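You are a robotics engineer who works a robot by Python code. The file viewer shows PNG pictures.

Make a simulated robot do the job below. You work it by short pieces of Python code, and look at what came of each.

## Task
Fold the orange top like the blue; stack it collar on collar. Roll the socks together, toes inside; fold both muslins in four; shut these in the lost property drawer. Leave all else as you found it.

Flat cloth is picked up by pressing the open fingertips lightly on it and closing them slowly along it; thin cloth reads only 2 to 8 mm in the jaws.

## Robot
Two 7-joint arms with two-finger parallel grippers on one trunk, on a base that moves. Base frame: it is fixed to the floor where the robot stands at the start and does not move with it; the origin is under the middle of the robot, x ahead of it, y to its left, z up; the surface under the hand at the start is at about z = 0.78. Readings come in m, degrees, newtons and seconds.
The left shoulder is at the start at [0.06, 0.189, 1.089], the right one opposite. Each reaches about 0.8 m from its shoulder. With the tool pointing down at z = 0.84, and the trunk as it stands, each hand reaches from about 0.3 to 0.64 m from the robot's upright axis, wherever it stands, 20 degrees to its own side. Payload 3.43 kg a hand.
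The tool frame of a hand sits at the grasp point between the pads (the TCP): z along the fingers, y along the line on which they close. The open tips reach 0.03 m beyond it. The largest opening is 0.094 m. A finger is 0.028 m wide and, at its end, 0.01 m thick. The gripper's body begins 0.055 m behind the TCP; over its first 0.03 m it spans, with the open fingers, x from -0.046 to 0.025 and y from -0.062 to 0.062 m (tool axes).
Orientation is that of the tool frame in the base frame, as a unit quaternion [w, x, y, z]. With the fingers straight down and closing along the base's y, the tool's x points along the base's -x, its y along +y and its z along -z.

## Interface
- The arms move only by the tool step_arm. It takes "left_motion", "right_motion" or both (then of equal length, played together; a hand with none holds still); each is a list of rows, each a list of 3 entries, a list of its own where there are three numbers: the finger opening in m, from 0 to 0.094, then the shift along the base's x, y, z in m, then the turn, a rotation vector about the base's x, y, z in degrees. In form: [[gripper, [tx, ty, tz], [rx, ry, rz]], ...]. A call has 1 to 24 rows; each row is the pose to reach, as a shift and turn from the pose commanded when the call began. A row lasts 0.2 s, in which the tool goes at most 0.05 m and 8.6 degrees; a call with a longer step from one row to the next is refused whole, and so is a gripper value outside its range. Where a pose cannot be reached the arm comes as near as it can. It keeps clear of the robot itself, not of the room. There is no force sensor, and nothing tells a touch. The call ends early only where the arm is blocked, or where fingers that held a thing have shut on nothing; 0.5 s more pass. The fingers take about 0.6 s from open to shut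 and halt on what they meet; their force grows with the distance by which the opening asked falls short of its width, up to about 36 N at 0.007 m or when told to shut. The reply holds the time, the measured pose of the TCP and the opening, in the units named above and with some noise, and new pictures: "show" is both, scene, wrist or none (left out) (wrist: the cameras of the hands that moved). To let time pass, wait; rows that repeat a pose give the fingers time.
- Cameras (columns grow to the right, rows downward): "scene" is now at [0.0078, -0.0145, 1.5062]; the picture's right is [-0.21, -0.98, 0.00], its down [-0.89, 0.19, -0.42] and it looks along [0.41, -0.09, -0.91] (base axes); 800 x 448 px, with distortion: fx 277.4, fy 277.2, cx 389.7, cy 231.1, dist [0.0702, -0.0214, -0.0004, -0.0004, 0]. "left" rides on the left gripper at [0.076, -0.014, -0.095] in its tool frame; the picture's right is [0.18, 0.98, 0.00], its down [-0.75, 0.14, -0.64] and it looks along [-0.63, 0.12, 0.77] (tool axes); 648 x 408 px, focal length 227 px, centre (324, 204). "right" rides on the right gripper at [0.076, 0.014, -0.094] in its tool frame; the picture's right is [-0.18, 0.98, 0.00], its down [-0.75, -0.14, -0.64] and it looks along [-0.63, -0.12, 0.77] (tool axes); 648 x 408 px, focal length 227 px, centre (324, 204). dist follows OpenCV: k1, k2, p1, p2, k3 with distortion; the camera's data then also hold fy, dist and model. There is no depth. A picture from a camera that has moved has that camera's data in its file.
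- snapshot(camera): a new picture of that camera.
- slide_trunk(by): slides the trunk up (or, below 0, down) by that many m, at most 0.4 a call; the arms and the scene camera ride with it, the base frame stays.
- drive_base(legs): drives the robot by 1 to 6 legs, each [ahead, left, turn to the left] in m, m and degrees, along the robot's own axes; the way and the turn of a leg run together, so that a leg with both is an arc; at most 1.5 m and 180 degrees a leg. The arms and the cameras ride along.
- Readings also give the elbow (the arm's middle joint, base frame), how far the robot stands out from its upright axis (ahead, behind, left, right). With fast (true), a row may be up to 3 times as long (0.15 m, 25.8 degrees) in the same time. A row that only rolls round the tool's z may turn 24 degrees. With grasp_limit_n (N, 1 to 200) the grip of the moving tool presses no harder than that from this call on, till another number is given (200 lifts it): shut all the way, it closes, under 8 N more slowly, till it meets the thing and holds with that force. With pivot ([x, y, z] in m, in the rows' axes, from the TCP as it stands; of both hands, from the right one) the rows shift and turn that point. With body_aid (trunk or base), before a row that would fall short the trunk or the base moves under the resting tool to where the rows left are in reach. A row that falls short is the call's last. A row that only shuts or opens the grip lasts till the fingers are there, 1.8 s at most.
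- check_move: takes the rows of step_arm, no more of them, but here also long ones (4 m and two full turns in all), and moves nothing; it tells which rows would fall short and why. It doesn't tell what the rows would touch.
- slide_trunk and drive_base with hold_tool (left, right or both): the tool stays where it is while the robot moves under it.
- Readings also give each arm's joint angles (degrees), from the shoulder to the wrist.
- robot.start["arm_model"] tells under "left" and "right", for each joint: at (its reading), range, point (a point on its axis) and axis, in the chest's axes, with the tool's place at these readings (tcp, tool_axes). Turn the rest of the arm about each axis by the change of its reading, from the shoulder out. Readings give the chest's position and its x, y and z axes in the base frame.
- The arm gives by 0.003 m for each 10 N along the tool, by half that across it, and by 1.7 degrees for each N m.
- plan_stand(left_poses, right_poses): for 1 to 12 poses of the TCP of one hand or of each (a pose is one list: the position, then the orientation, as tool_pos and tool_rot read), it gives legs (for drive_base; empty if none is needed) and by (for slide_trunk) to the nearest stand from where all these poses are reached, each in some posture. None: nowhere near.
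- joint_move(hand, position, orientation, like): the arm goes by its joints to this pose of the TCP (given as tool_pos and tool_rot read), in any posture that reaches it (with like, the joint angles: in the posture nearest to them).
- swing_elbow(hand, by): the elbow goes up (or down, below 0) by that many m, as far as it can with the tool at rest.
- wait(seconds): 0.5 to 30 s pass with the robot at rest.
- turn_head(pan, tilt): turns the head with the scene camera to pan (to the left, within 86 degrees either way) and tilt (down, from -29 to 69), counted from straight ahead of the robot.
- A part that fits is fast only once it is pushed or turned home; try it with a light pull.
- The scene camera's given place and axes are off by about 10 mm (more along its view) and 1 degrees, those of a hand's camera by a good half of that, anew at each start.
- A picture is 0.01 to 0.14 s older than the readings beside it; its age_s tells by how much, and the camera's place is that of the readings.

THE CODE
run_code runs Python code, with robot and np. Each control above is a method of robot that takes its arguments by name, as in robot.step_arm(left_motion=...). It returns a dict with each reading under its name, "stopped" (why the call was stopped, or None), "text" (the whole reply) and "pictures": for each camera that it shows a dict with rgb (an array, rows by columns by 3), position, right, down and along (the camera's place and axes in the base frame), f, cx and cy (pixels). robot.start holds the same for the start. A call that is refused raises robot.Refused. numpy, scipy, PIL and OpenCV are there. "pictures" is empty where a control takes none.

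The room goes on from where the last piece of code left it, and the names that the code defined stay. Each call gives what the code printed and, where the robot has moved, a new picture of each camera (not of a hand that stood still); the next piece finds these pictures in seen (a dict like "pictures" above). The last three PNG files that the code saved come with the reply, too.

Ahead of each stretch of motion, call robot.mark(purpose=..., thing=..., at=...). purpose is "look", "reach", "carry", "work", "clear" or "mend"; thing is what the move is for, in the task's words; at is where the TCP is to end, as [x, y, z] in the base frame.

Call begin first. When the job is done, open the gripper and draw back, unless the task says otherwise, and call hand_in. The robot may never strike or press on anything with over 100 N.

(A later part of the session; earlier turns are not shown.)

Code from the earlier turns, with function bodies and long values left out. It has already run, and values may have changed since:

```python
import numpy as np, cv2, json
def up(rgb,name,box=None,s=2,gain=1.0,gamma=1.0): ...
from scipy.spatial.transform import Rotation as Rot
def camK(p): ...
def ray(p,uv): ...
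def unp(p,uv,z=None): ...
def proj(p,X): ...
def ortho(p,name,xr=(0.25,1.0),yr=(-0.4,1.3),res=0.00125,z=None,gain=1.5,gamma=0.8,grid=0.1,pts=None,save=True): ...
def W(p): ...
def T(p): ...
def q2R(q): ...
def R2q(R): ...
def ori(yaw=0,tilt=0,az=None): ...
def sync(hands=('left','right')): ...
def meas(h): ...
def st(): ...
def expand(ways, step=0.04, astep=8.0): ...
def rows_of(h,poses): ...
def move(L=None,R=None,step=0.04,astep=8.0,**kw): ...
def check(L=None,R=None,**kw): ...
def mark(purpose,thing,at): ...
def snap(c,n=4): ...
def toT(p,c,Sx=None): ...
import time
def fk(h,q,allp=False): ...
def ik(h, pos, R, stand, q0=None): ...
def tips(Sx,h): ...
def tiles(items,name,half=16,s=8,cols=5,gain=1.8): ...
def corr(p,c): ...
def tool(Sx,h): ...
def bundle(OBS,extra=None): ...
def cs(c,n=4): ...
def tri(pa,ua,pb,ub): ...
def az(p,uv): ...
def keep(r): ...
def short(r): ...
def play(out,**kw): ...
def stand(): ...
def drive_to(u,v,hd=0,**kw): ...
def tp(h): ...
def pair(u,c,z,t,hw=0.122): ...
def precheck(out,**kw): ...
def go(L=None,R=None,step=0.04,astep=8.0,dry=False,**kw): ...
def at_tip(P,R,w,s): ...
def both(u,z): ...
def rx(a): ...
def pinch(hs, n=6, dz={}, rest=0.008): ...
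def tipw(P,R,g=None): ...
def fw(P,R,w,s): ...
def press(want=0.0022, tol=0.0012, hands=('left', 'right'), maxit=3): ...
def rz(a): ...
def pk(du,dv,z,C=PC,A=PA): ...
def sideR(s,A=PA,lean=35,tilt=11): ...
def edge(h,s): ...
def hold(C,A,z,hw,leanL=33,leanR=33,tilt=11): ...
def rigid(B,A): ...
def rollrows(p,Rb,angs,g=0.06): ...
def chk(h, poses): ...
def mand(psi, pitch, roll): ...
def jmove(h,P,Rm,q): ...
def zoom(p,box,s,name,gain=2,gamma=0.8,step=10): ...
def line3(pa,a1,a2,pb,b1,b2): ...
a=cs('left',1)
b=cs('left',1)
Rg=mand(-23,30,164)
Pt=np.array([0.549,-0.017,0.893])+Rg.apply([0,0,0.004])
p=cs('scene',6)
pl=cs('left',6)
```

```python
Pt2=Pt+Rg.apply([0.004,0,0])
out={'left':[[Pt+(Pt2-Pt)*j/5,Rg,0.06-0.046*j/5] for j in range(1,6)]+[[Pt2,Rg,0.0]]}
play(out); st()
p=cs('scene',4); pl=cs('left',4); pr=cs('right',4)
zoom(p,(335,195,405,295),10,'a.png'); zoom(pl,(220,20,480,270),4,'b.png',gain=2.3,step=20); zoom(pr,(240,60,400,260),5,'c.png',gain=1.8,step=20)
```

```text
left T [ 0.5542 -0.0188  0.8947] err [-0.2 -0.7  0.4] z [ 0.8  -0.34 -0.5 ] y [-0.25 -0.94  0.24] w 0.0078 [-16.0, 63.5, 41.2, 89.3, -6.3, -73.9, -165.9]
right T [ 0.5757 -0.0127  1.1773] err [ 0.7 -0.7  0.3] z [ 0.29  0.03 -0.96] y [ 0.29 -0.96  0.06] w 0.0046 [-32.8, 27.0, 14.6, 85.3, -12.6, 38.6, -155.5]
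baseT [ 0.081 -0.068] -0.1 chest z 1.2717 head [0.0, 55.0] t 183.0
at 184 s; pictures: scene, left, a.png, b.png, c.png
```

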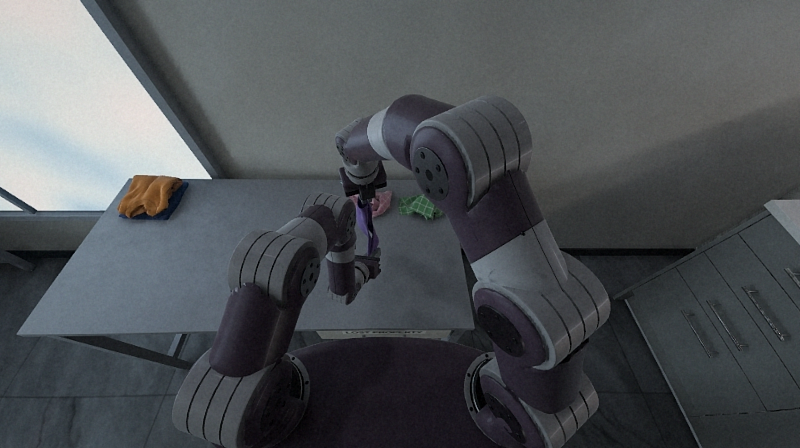

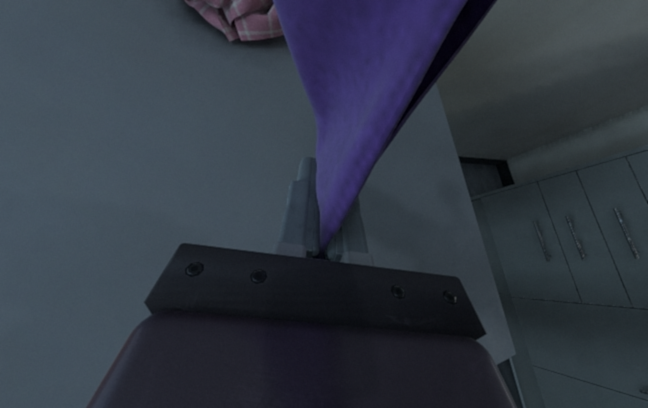

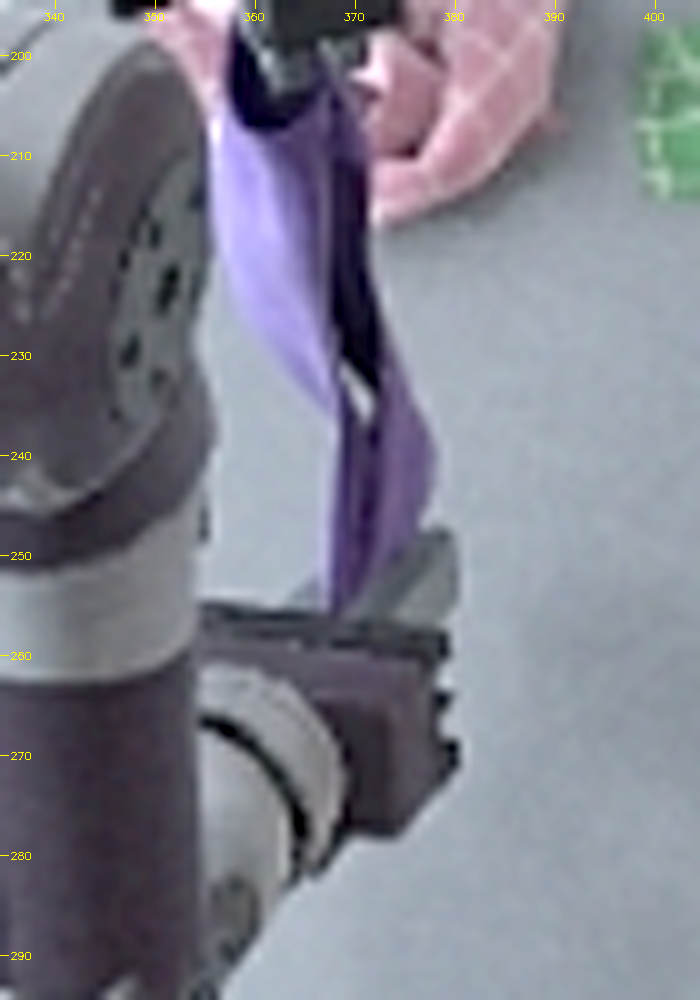

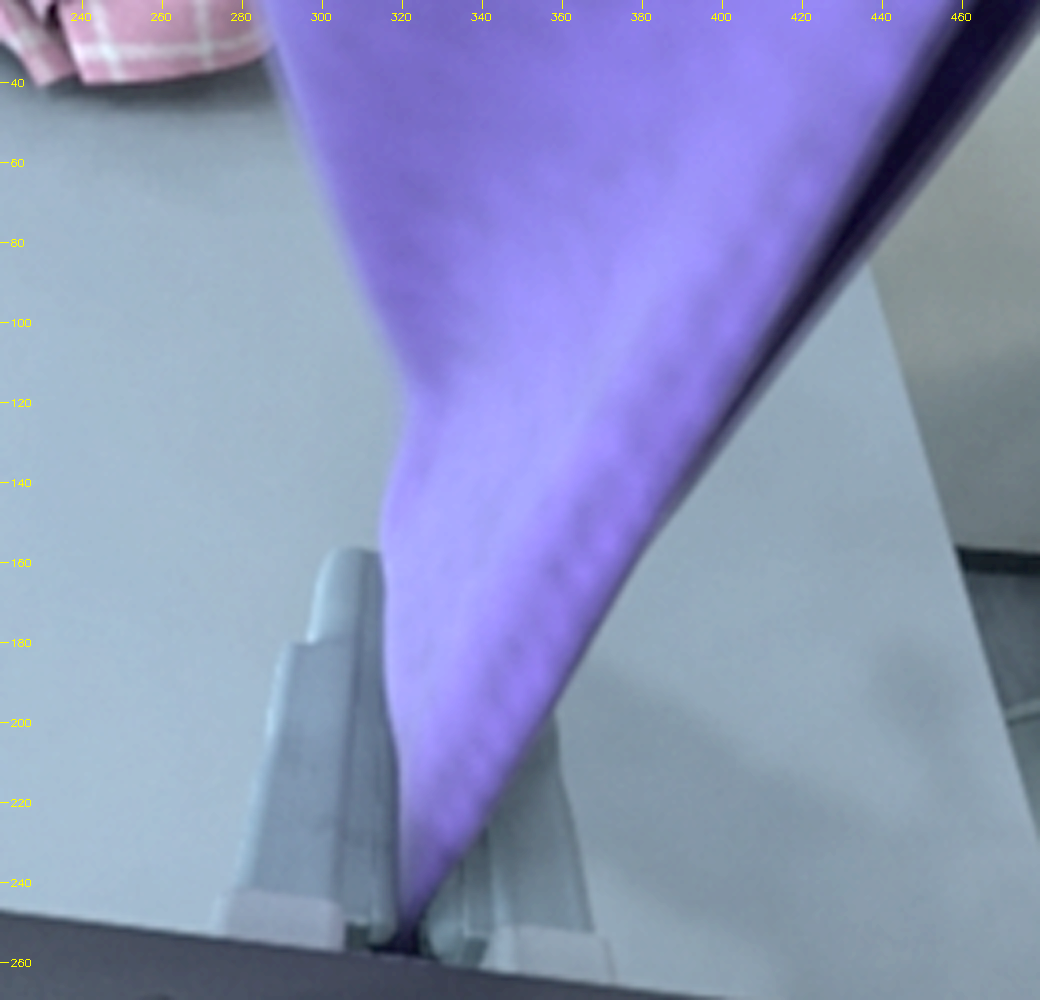

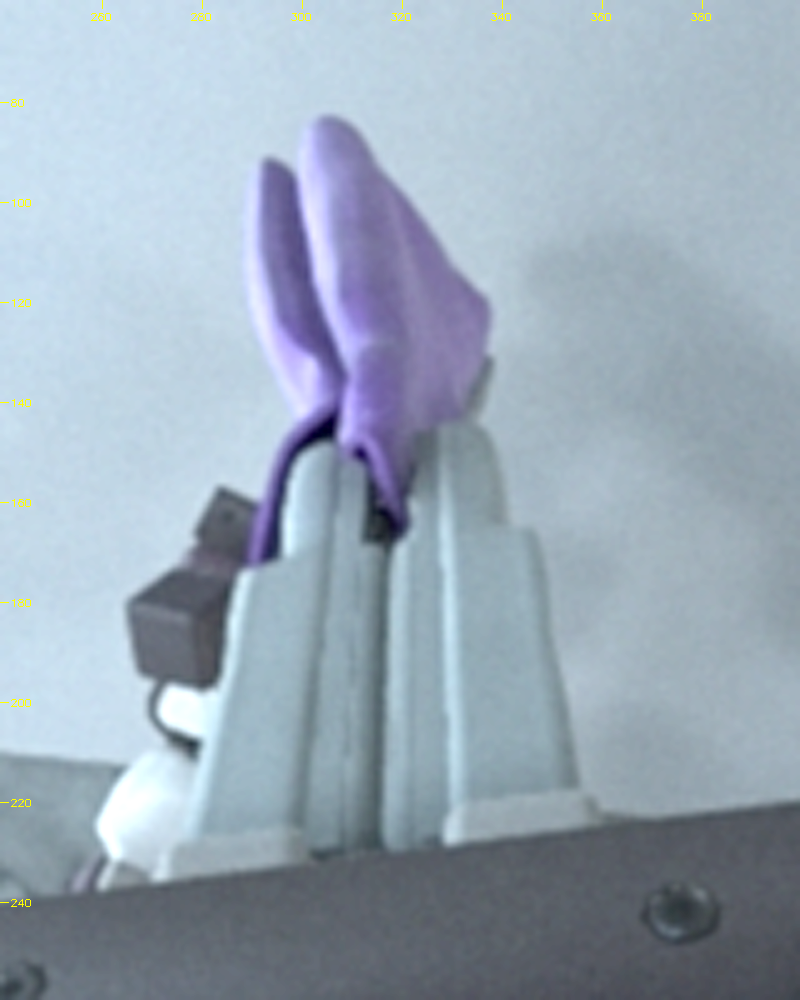

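```python
def wrapD(theta,L0=0.255,hx=0.012,hy=0.016,t0=0.006,dt=0.008):
    # distance of the cuff pinch from the mandrel's axis when the band has gone round by theta (deg)
    def length(D):
        H=np.array([np.cos(np.radians(theta)),np.sin(np.radians(theta))])*D
        P=np.array([0.014,0.0]); s=0.014
        for ph in np.arange(0,theta,2.0):
            n=np.array([np.cos(np.radians(ph)),np.sin(np.radians(ph))])
            Q=np.array([hx*np.sign(n[0]+1e-9),hy*np.sign(n[1]+1e-9)])+n*(t0+dt*ph/360)
            if theta-ph<100 and (H-Q)@n>0: break
            s+=np.linalg.norm(Q-P); P=Q
        return s+np.linalg.norm(H-P)
    Ds=np.arange(0.04,0.27,0.001); ls=np.array([length(D) for D in Ds])
    return float(Ds[max(0,np.searchsorted(ls,L0)-1)])
print([(t,round(wrapD(t),3)) for t in range(0,560,40)])
PSI=-20; PIT=8; Pm=np.array([0.57,-0.025,0.935])
ax=mand(PSI,PIT,0).apply([0,0,1]); hh=rz(PSI-90).apply([1,0,0]); ee=np.cross(hh,ax)
def wind(roll,al,L0=0.255,lean=None,ft=None,zoff=0.01):
    D=wrapD(180-roll+al,L0); lean=al*0.3 if lean is None else lean
    ft=max(0,12*(1-al/60)) if ft is None else ft
    Rr_=Rot.from_rotvec(rz(PSI).apply([1,0,0])*np.radians(lean))*ori(PSI+180,ft,PSI)
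    tip=Pm+ax*zoff+D*(np.cos(np.radians(al))*ee+np.sin(np.radians(al))*hh)
    return [Pm.copy(),mand(PSI,PIT,roll),0.0],list(tipw(tip,Rr_,0.0))
a0=wind(164,15)
out=expand({'left':[a0[0]],'right':[a0[1]]},0.025,6)
for f_ in np.linspace(0,1,15)[1:]:
    l,r_=wind(164-164*f_,15+45*f_); out['left'].append(l); out['right'].append(r_)
print(len(out['left']),ee,hh)
assert precheck(out)
mark("work","socks (roll from the toes)",Pm)
play(out); st()
p=cs('scene',4); pl=cs('left',4); pr=cs('right',4)
zoom(p,(330,185,470,305),7,'a.png'); up(pl['rgb'],'b.png',None,2,2.0,0.8); up(pr['rgb'],'c.png',None,2,1.8,0.8)
```

```text
[(0, 0.254), (40, 0.251), (80, 0.243), (120, 0.227), (160, 0.208), (200, 0.19), (240, 0.17), (280, 0.152), (320, 0.131), (360, 0.109), (400, 0.085), (440, 0.063), (480, 0.04), (520, 0.04)]
21 [ 0.13077994 -0.0476      0.99026807] [-0.34202014 -0.93969262  0.        ]
left T [ 0.5696 -0.025   0.9354] err [-0.4 -0.   0.4] z [ 0.93 -0.34 -0.14] y [ 0.34  0.94 -0.  ] w 0.0078 [-17.9, 69.3, 43.3, 82.4, -2.2, -96.9, -0.4]
right T [ 0.5386 -0.1793  1.0477] err [1.7 0.2 1.4] z [ 0.1   0.28 -0.95] y [-0.33 -0.9  -0.3 ] w 0.0046 [-3.3, -3.3, 90.4, 46.0, 23.9, 42.3, -173.7]
baseT [ 0.081 -0.068] -0.1 chest z 1.2716 head [0.0, 55.0] t 190.4
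at 191 s; pictures: scene, right, left, a.png, b.png, c.png
```

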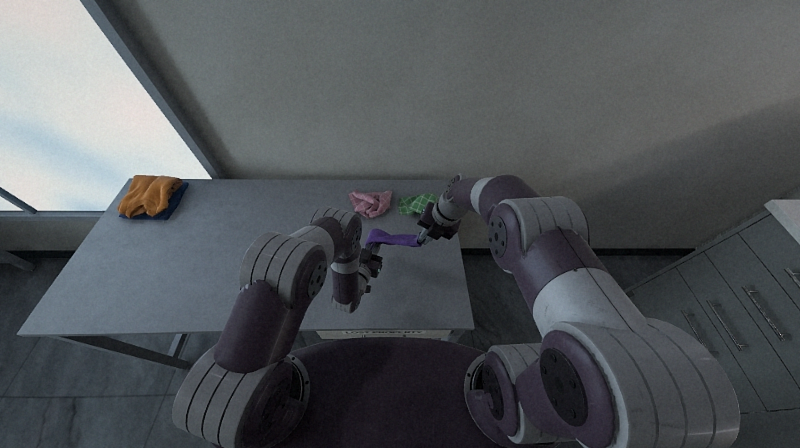

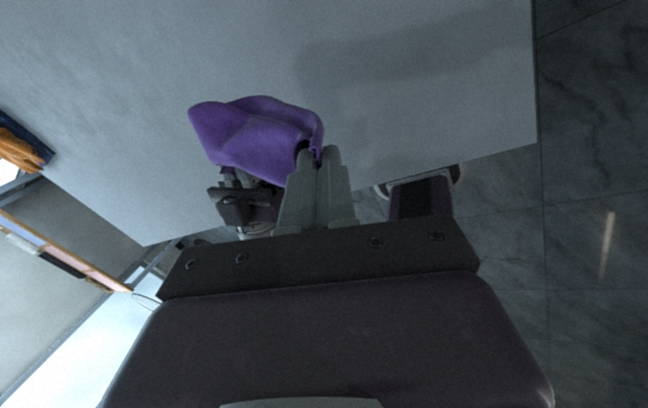

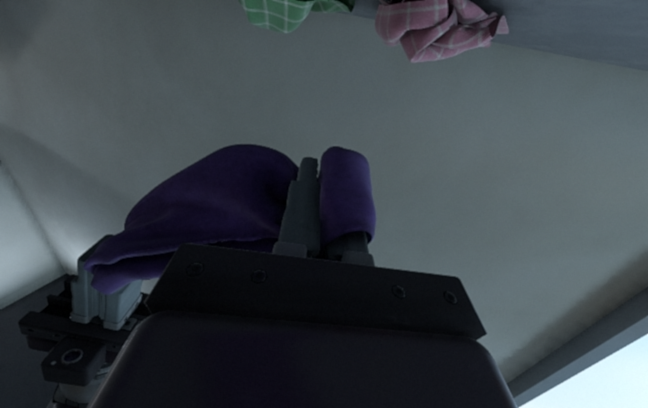

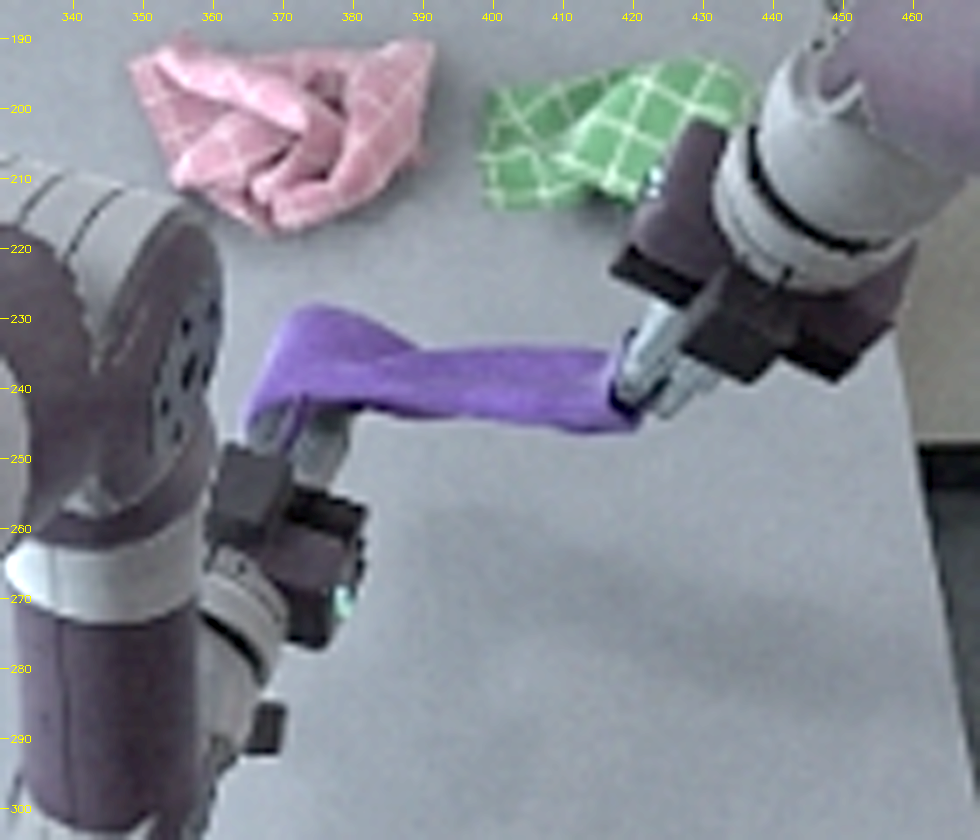

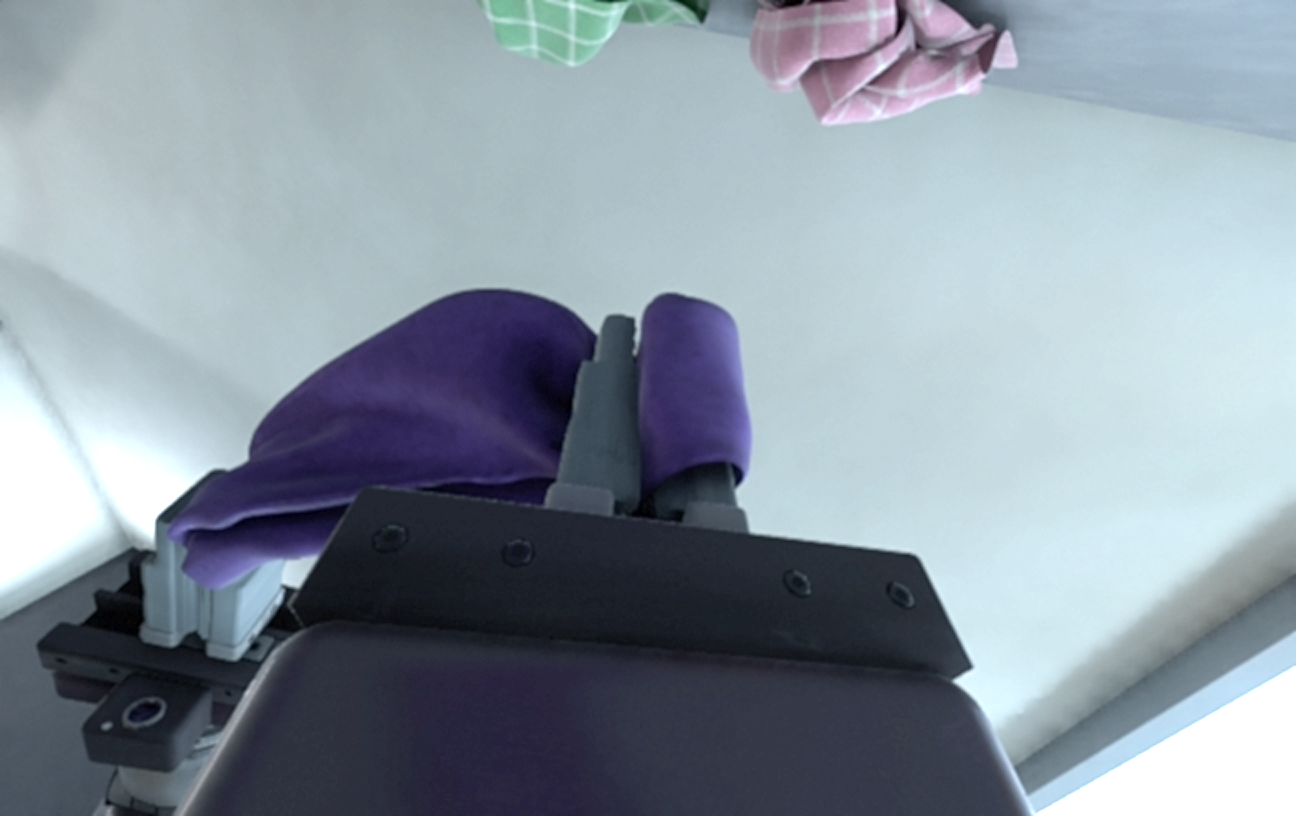

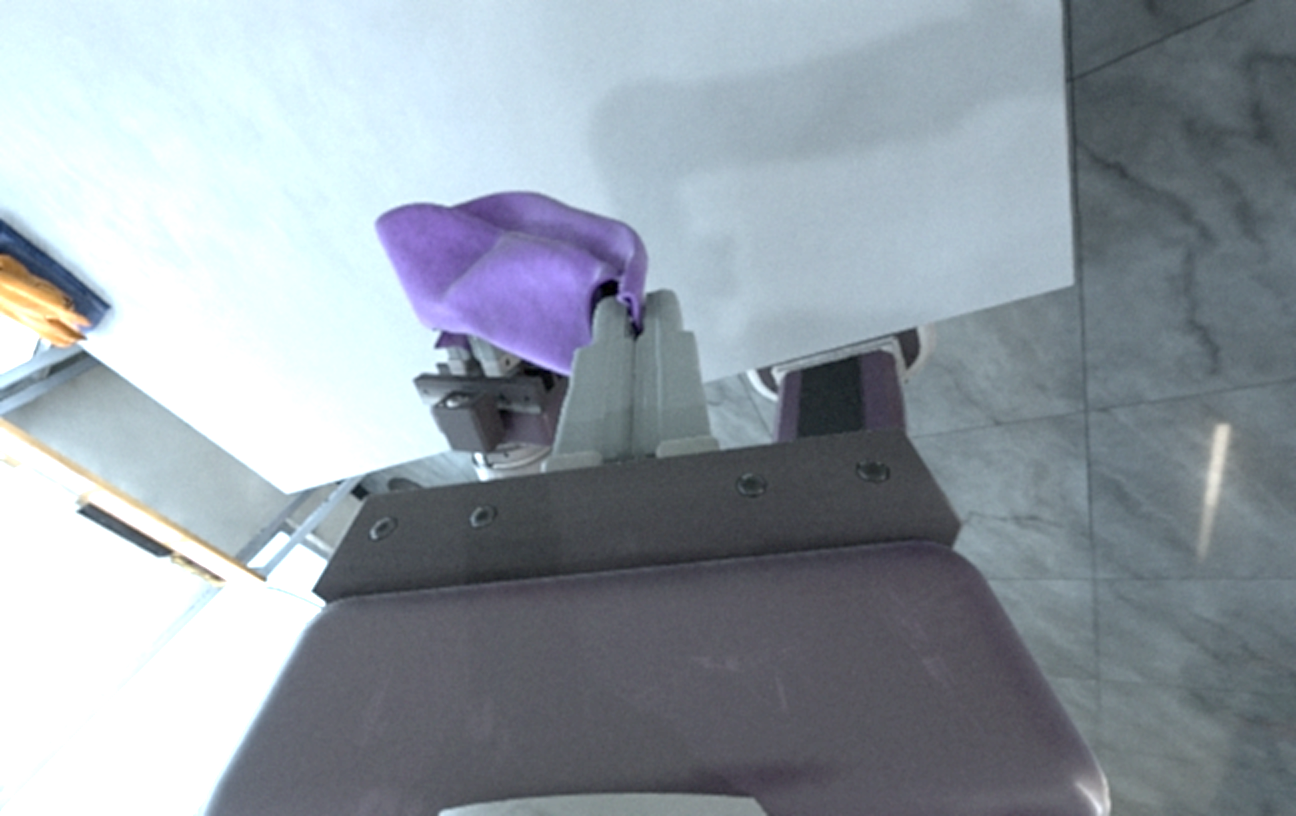

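```python
def wind(roll,al,L0=0.255,lean=12,yaw=145,zoff=-0.012):
    D=wrapD(180-roll+al,L0)
    Rr_=Rot.from_rotvec(rz(PSI).apply([1,0,0])*np.radians(lean))*ori(yaw,0)
    tip=Pm+ax*zoff+D*(np.cos(np.radians(al))*ee+np.sin(np.radians(al))*hh)
    return [Pm.copy(),mand(PSI,PIT,roll),0.0],list(tipw(tip,Rr_,0.0))
out={'left':[],'right':[]}
for f_ in np.linspace(0,1,17)[1:]:
    g=min(1,f_*4)
    l,r_=wind(-164*f_,60+15*f_,lean=18-6*g,yaw=160-15*g,zoff=0.01-0.024*g); out['left'].append(l); out['right'].append(r_)
assert precheck(out)
play(out); st()
p=cs('scene',4); pl=cs('left',4); pr=cs('right',4)
zoom(p,(330,195,440,305),8,'a.png'); up(pl['rgb'],'b.png',(100,30,550,330),3,2.0,0.8); up(pr['rgb'],'c.png',(100,30,550,330),3,1.6,0.8)
```

```text
left T [ 0.5697 -0.0248  0.9353] err [-0.3  0.2  0.3] z [ 0.93 -0.34 -0.14] y [-0.37 -0.89 -0.28] w 0.0078 [-17.9, 70.0, 41.6, 83.8, -2.2, -97.4, 163.2]
right T [ 0.5333 -0.0945  0.9856] err [ 0.4 -0.3  0.3] z [ 0.06  0.19 -0.98] y [-0.56 -0.8  -0.2 ] w 0.0046 [-18.2, 14.2, 82.9, 42.6, 17.1, 34.2, -140.7]
baseT [ 0.081 -0.068] -0.1 chest z 1.2708 head [0.0, 55.0] t 197.2
at 197 s; pictures: scene, right, left, a.png, b.png, c.png
```

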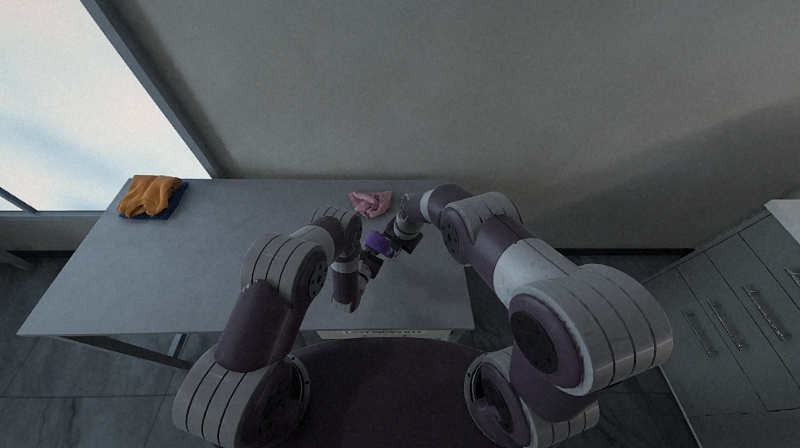

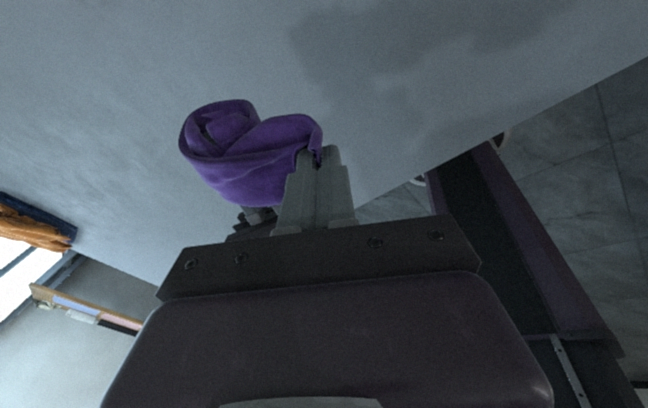

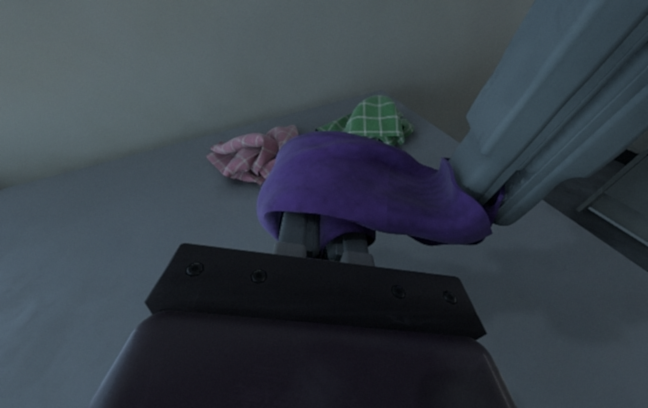

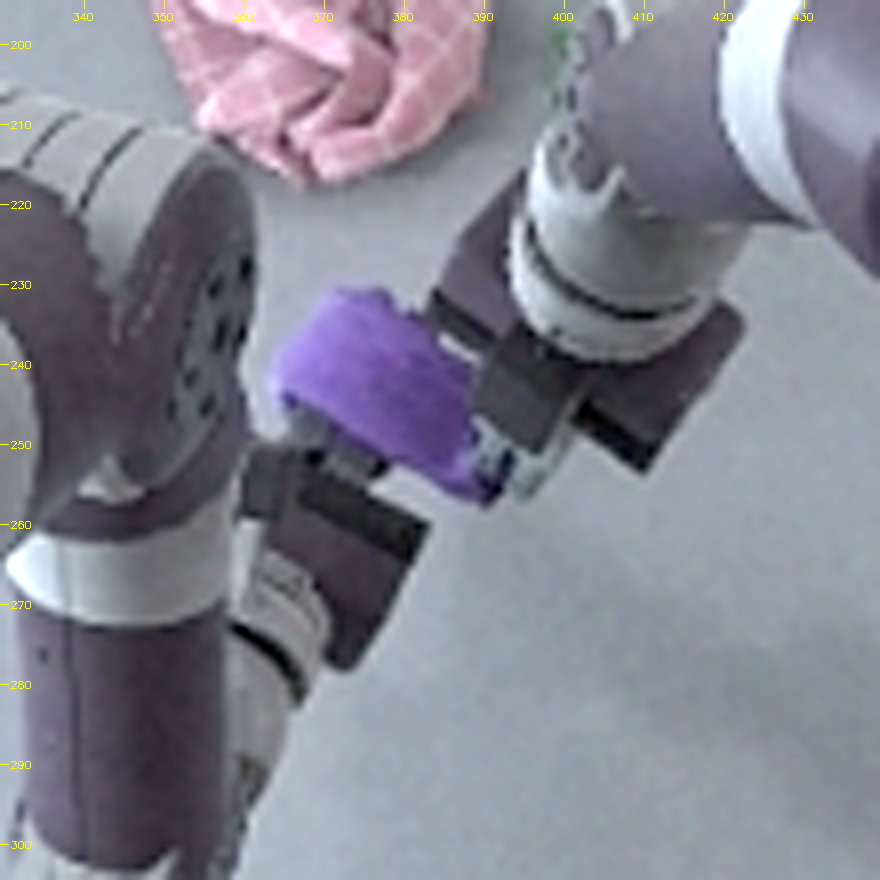

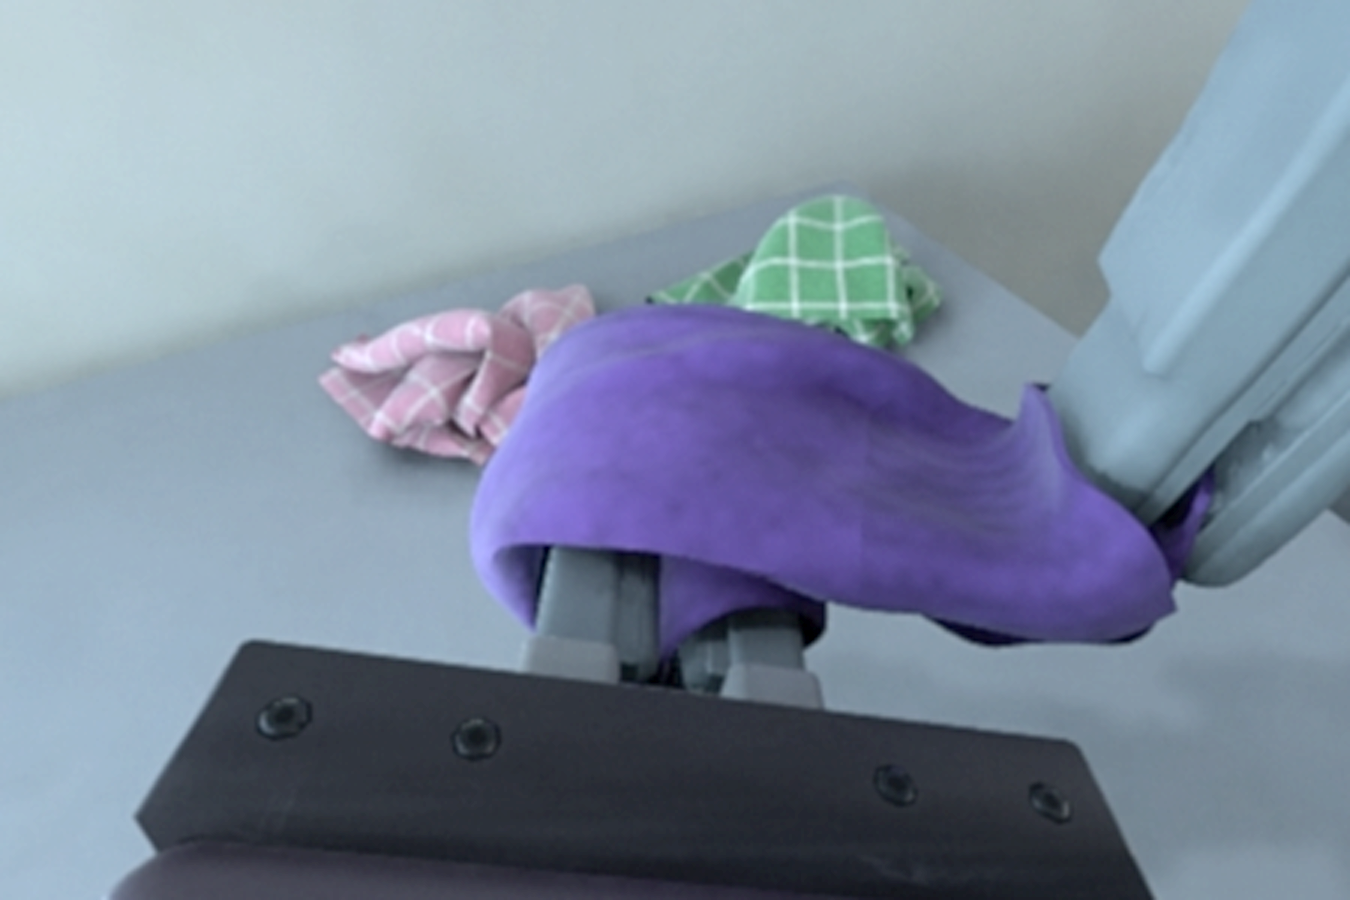

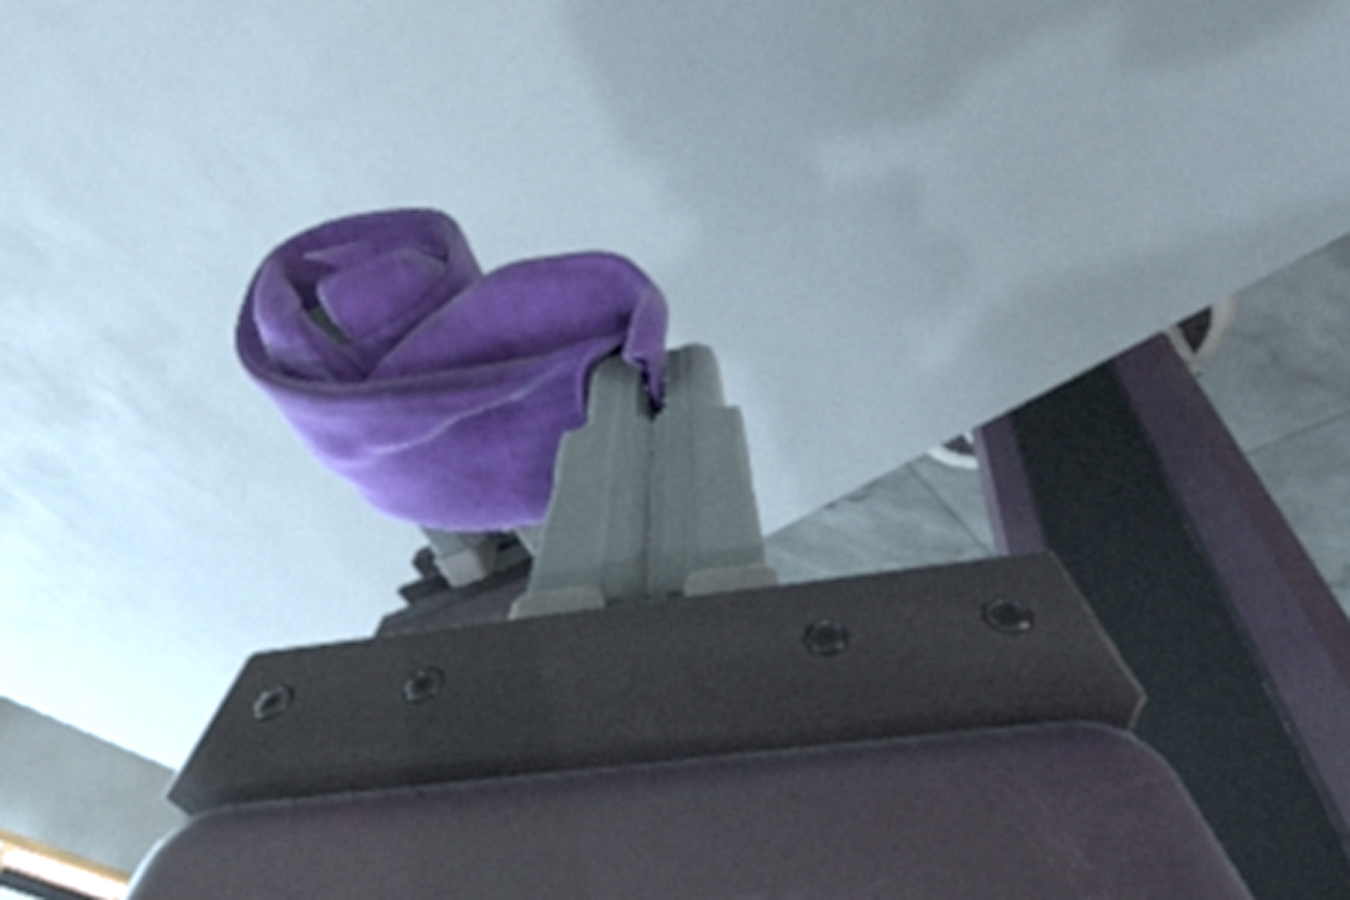

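```python
def rp(d,up_,zo,g,lean=0,yaw=150):
    Rr_=Rot.from_rotvec(rz(PSI).apply([1,0,0])*np.radians(lean))*ori(yaw,0)
    return tipw(Pm+ax*zo+hh*d+ee*up_,Rr_,g)
Rr=[rp(0.067,0.002,-0.008,0.0,10,147),rp(0.058,-0.012,-0.003,0.0,8,150)]
go(R=Rr,step=0.01)
mark("reach","sock roll",Pm+[0,0,0.02])
Rr=[rp(0.069,-0.011,-0.003,0.028,8,150),rp(0.085,0.012,0.0,0.028,8,150),rp(0.075,0.065,0.01,0.05,4,155),rp(0.005,0.07,0.015,0.094,0,160)]
go(R=Rr,step=[0.005,0.012,0.025,0.03])
st()
p=cs('scene',4); pl=cs('left',4); pr=cs('right',4)
up(pl['rgb'],'b.png',(100,30,550,330),3,2.0,0.8); up(pr['rgb'],'c.png',(100,0,550,300),3,1.6,0.8)
```

```text
left T [ 0.5698 -0.0249  0.9354] err [-0.2  0.1  0.4] z [ 0.93 -0.34 -0.14] y [-0.37 -0.89 -0.27] w 0.0078 [-17.8, 71.8, 40.4, 83.4, -2.4, -97.7, 163.5]
right T [ 0.5916 -0.0389  1.0325] err [ 0.2 -0.7  0.3] z [-0. -0. -1.] y [-0.34 -0.94  0.  ] w 0.0937 [-26.1, 37.4, 54.6, 32.3, 0.0, 55.8, -134.2]
baseT [ 0.081 -0.068] -0.1 chest z 1.2764 head [0.0, 55.0] t 201.6
at 202 s; pictures: scene, right, b.png, c.png
```

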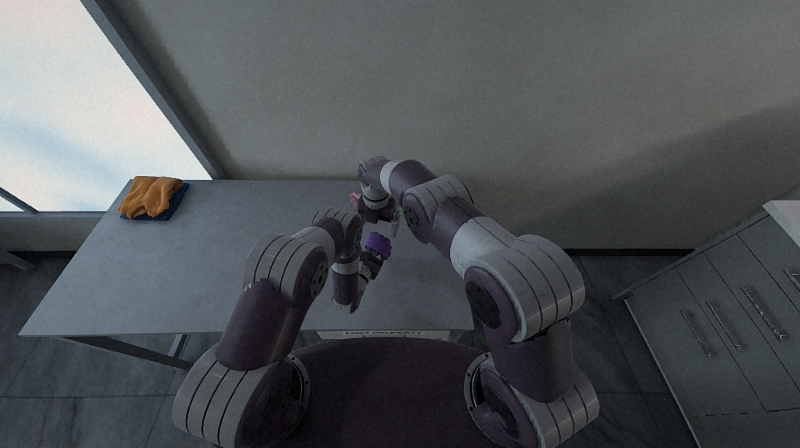

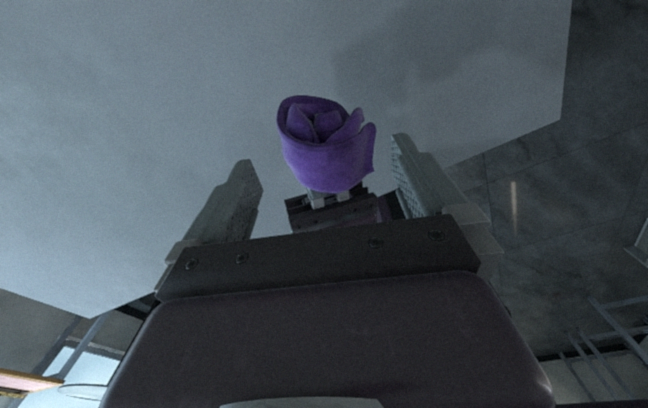

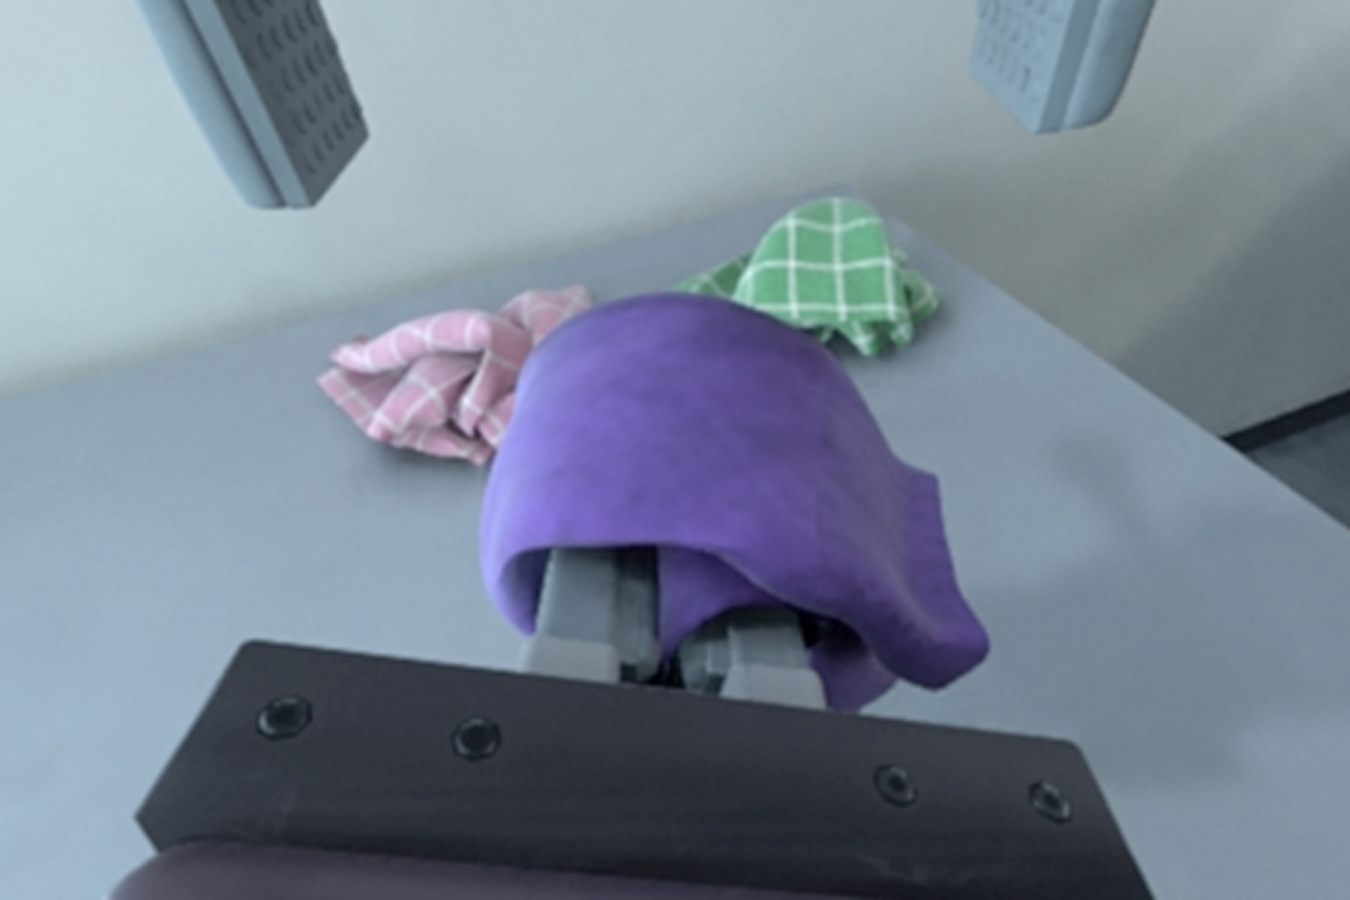

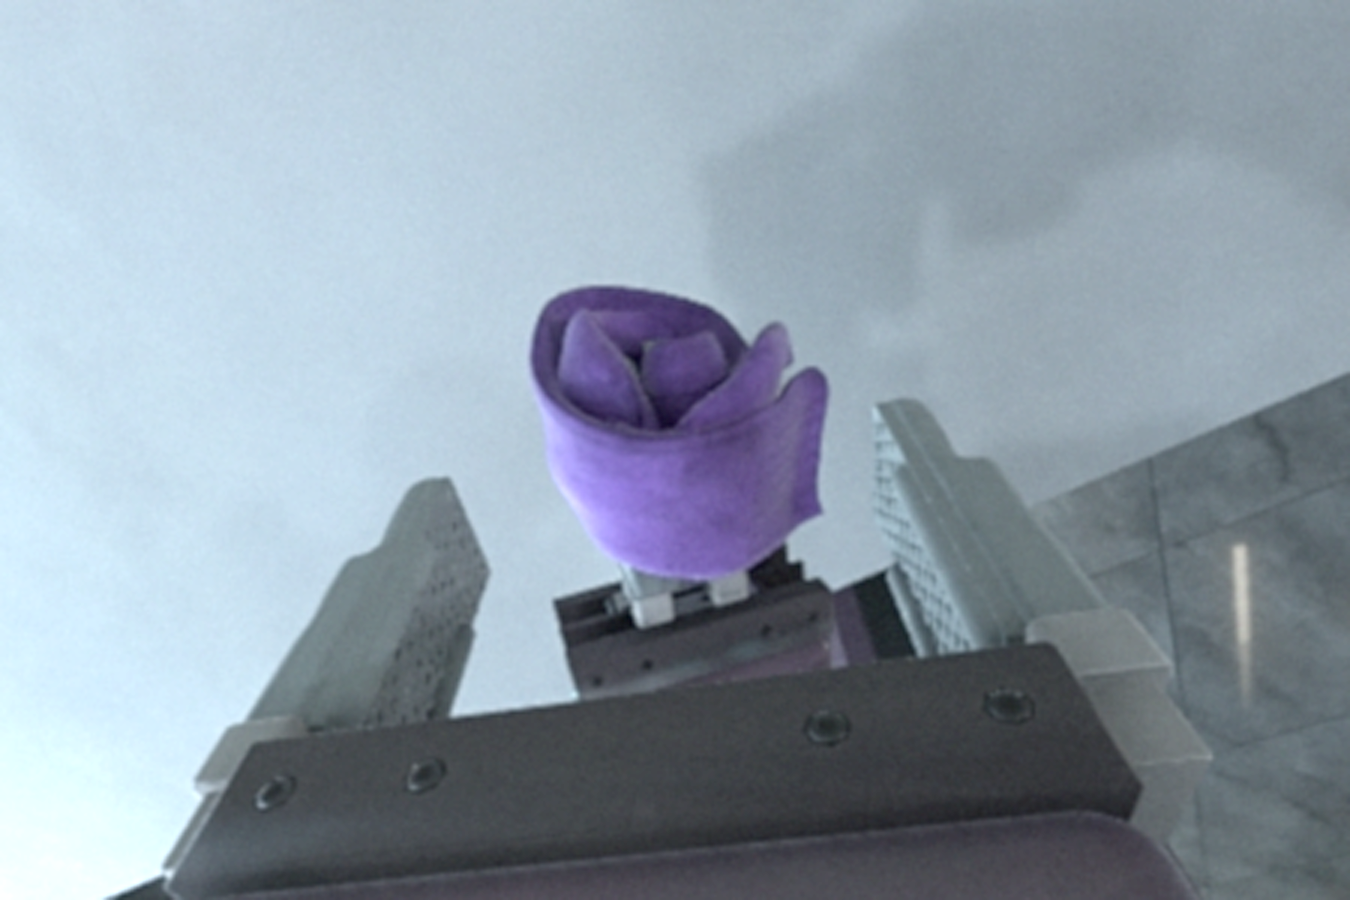

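```python
for uv in[(277,115),(376,130),(373,170),(300,96)]:
    X=unp(pr,uv,0.93)-Pm; print(uv,round(X@hh,3),round(X@ax,3))
go(R=[rp(0.009,0.02,0.017,0.094,0,160),rp(0.008,-0.02,0.017,0.094,0,160),rp(0.003,-0.02,0.017,0.054,0,160),rp(0.003,-0.0201,0.017,0.054,0,160)],step=[0.025,0.015,0.0011,0.01])
st()
pl=cs('left',4); pr=cs('right',4)
up(pl['rgb'],'b.png',(100,30,550,330),3,2.0,0.8); up(pr['rgb'],'c.png',(100,0,550,300),3,1.6,0.8)
```

```text
(277, 115) -0.033 0.042
(376, 130) 0.055 0.013
(373, 170) 0.05 -0.03
(300, 96) -0.009 0.054
left T [ 0.5692 -0.0255  0.9354] err [-0.8 -0.5  0.4] z [ 0.93 -0.34 -0.14] y [-0.37 -0.89 -0.26] w 0.0076 [-17.9, 71.7, 40.4, 83.5, -2.4, -97.8, 163.9]
right T [ 0.5832 -0.0319  0.9431] err [1.  0.7 0.4] z [ 0.    0.01 -1.  ] y [-0.34 -0.94 -0.01] w 0.057 [-27.1, 50.3, 53.5, 28.7, 0.4, 47.1, -133.2]
baseT [ 0.081 -0.068] -0.1 chest z 1.2764 head [0.0, 55.0] t 205.8
at 206 s; pictures: scene, right, b.png, c.png
```

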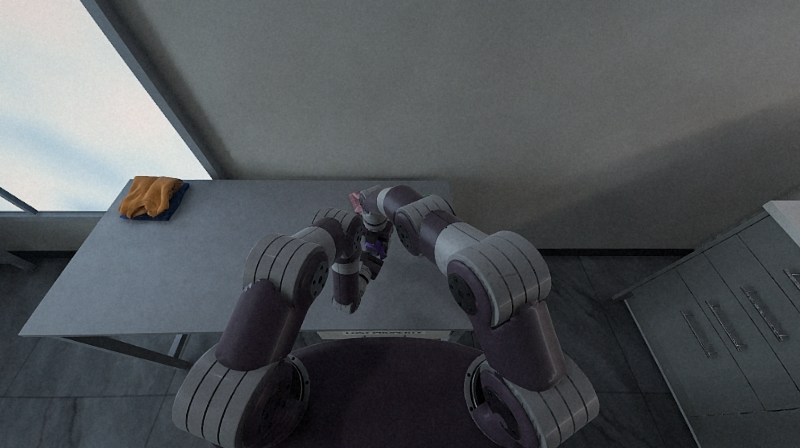

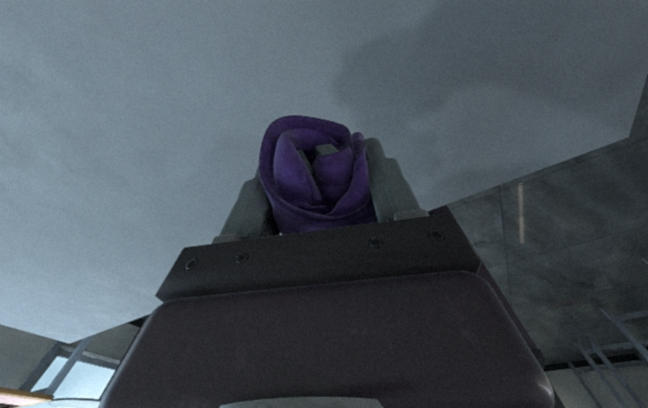

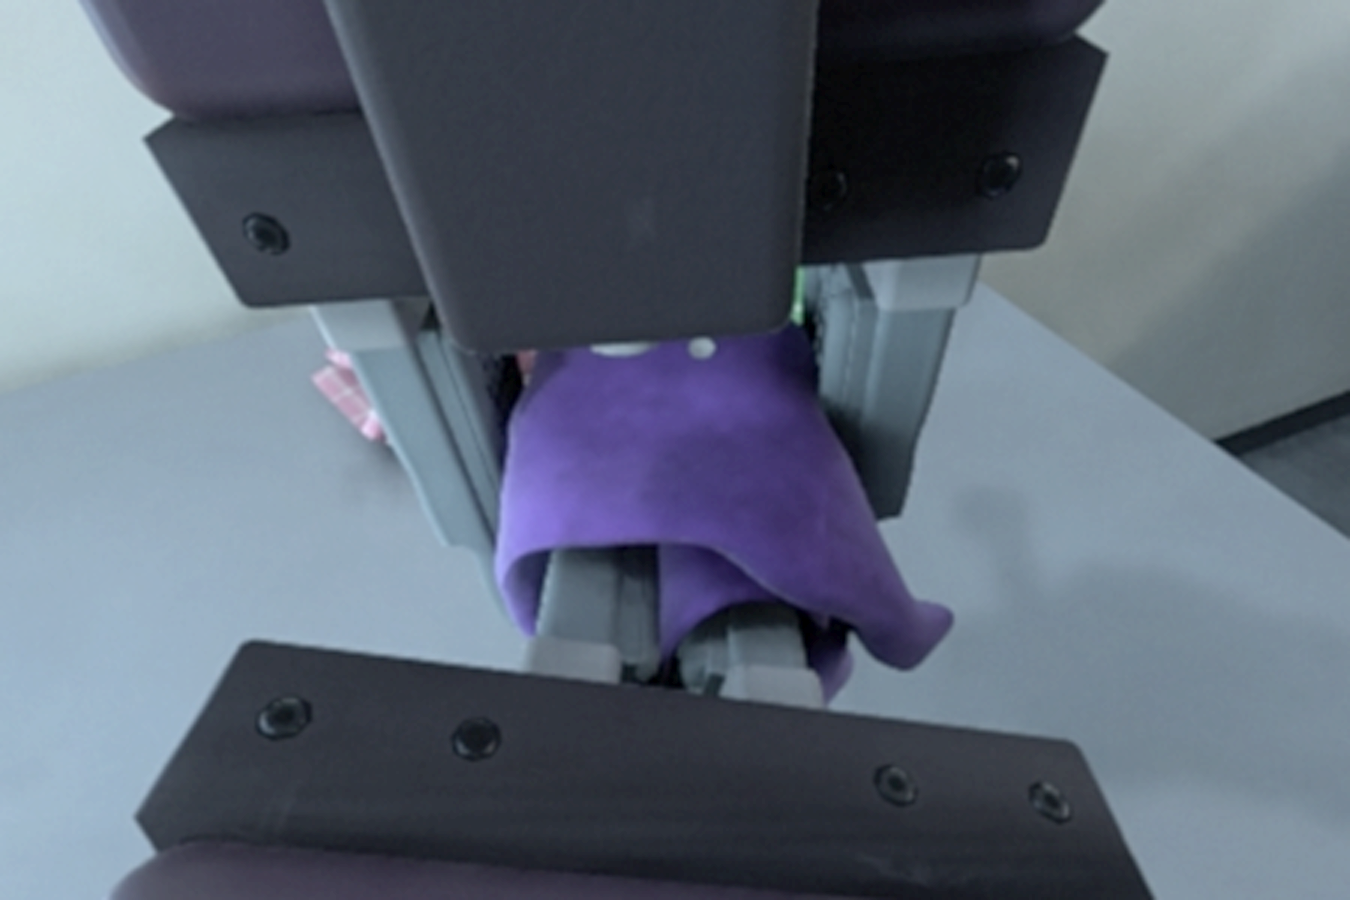

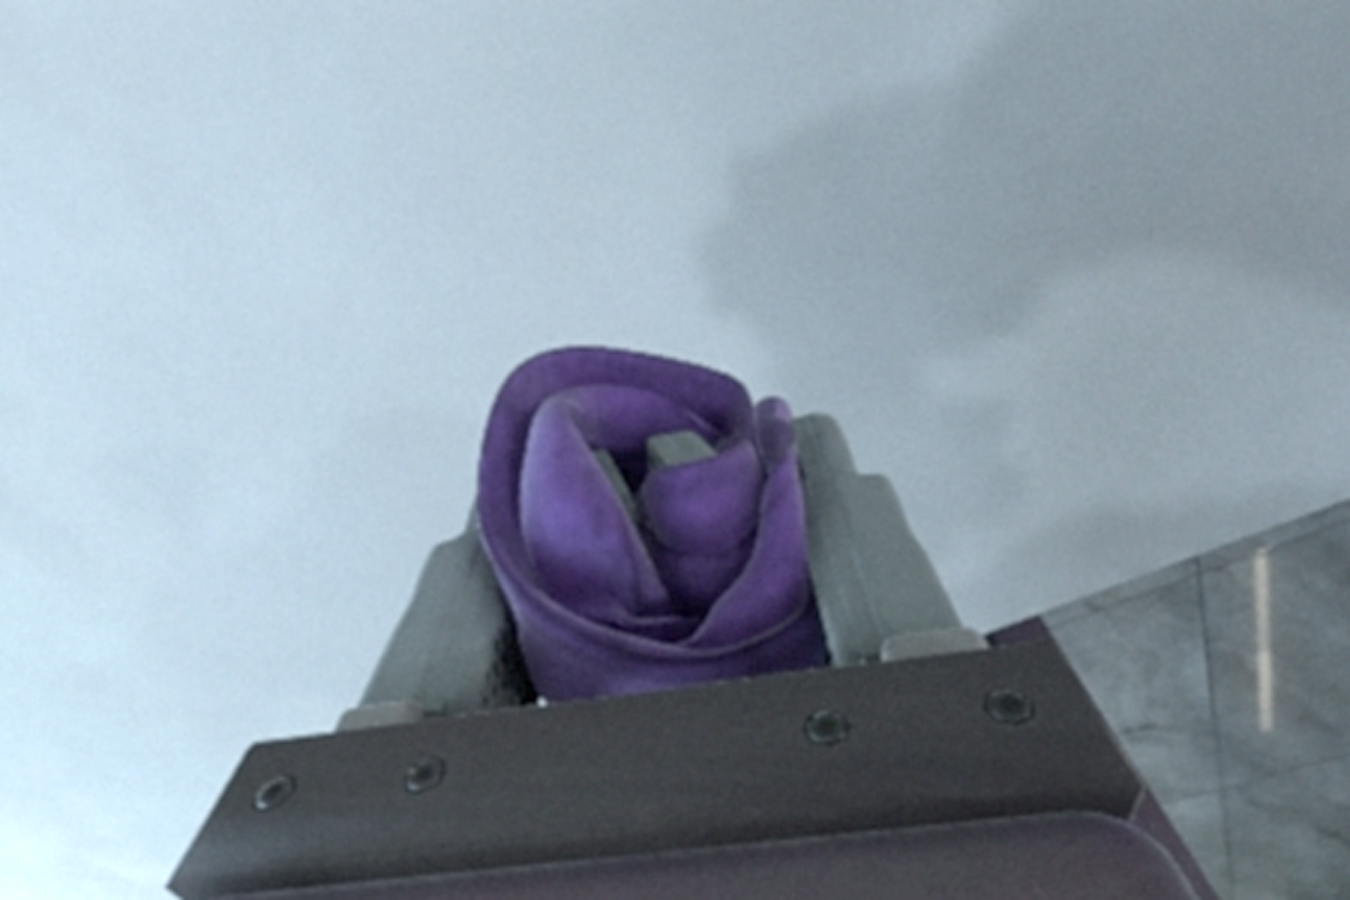

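```python
st()
print(Pm, ax, hh, ee)
ps=cs('scene',4); pl=cs('left',3); pr=cs('right',3)
from PIL import Image
Image.fromarray(ps['rgb'].astype(np.uint8)).resize((1600,896)).save('s.png')
Image.fromarray(pl['rgb'].astype(np.uint8)).resize((1296,816)).save('l.png')
Image.fromarray(pr['rgb'].astype(np.uint8)).resize((1296,816)).save('r.png')
```

```text
left T [ 0.5692 -0.0255  0.9354] err [-0.8 -0.5  0.4] z [ 0.93 -0.34 -0.14] y [-0.37 -0.89 -0.26] w 0.0076 [-17.9, 71.7, 40.4, 83.5, -2.4, -97.8, 163.9]
right T [ 0.5832 -0.0319  0.9431] err [1.  0.7 0.4] z [ 0.    0.01 -1.  ] y [-0.34 -0.94 -0.01] w 0.057 [-27.1, 50.3, 53.5, 28.7, 0.4, 47.1, -133.2]
baseT [ 0.081 -0.068] -0.1 chest z 1.2764 head [0.0, 55.0] t 205.8
[ 0.57  -0.025  0.935] [ 0.9305476  -0.33869163 -0.1391731 ] [-0.34202014 -0.93969262  0.        ] [ 0.13077994 -0.0476      0.99026807]
at 206 s; pictures: s.png, l.png, r.png
```

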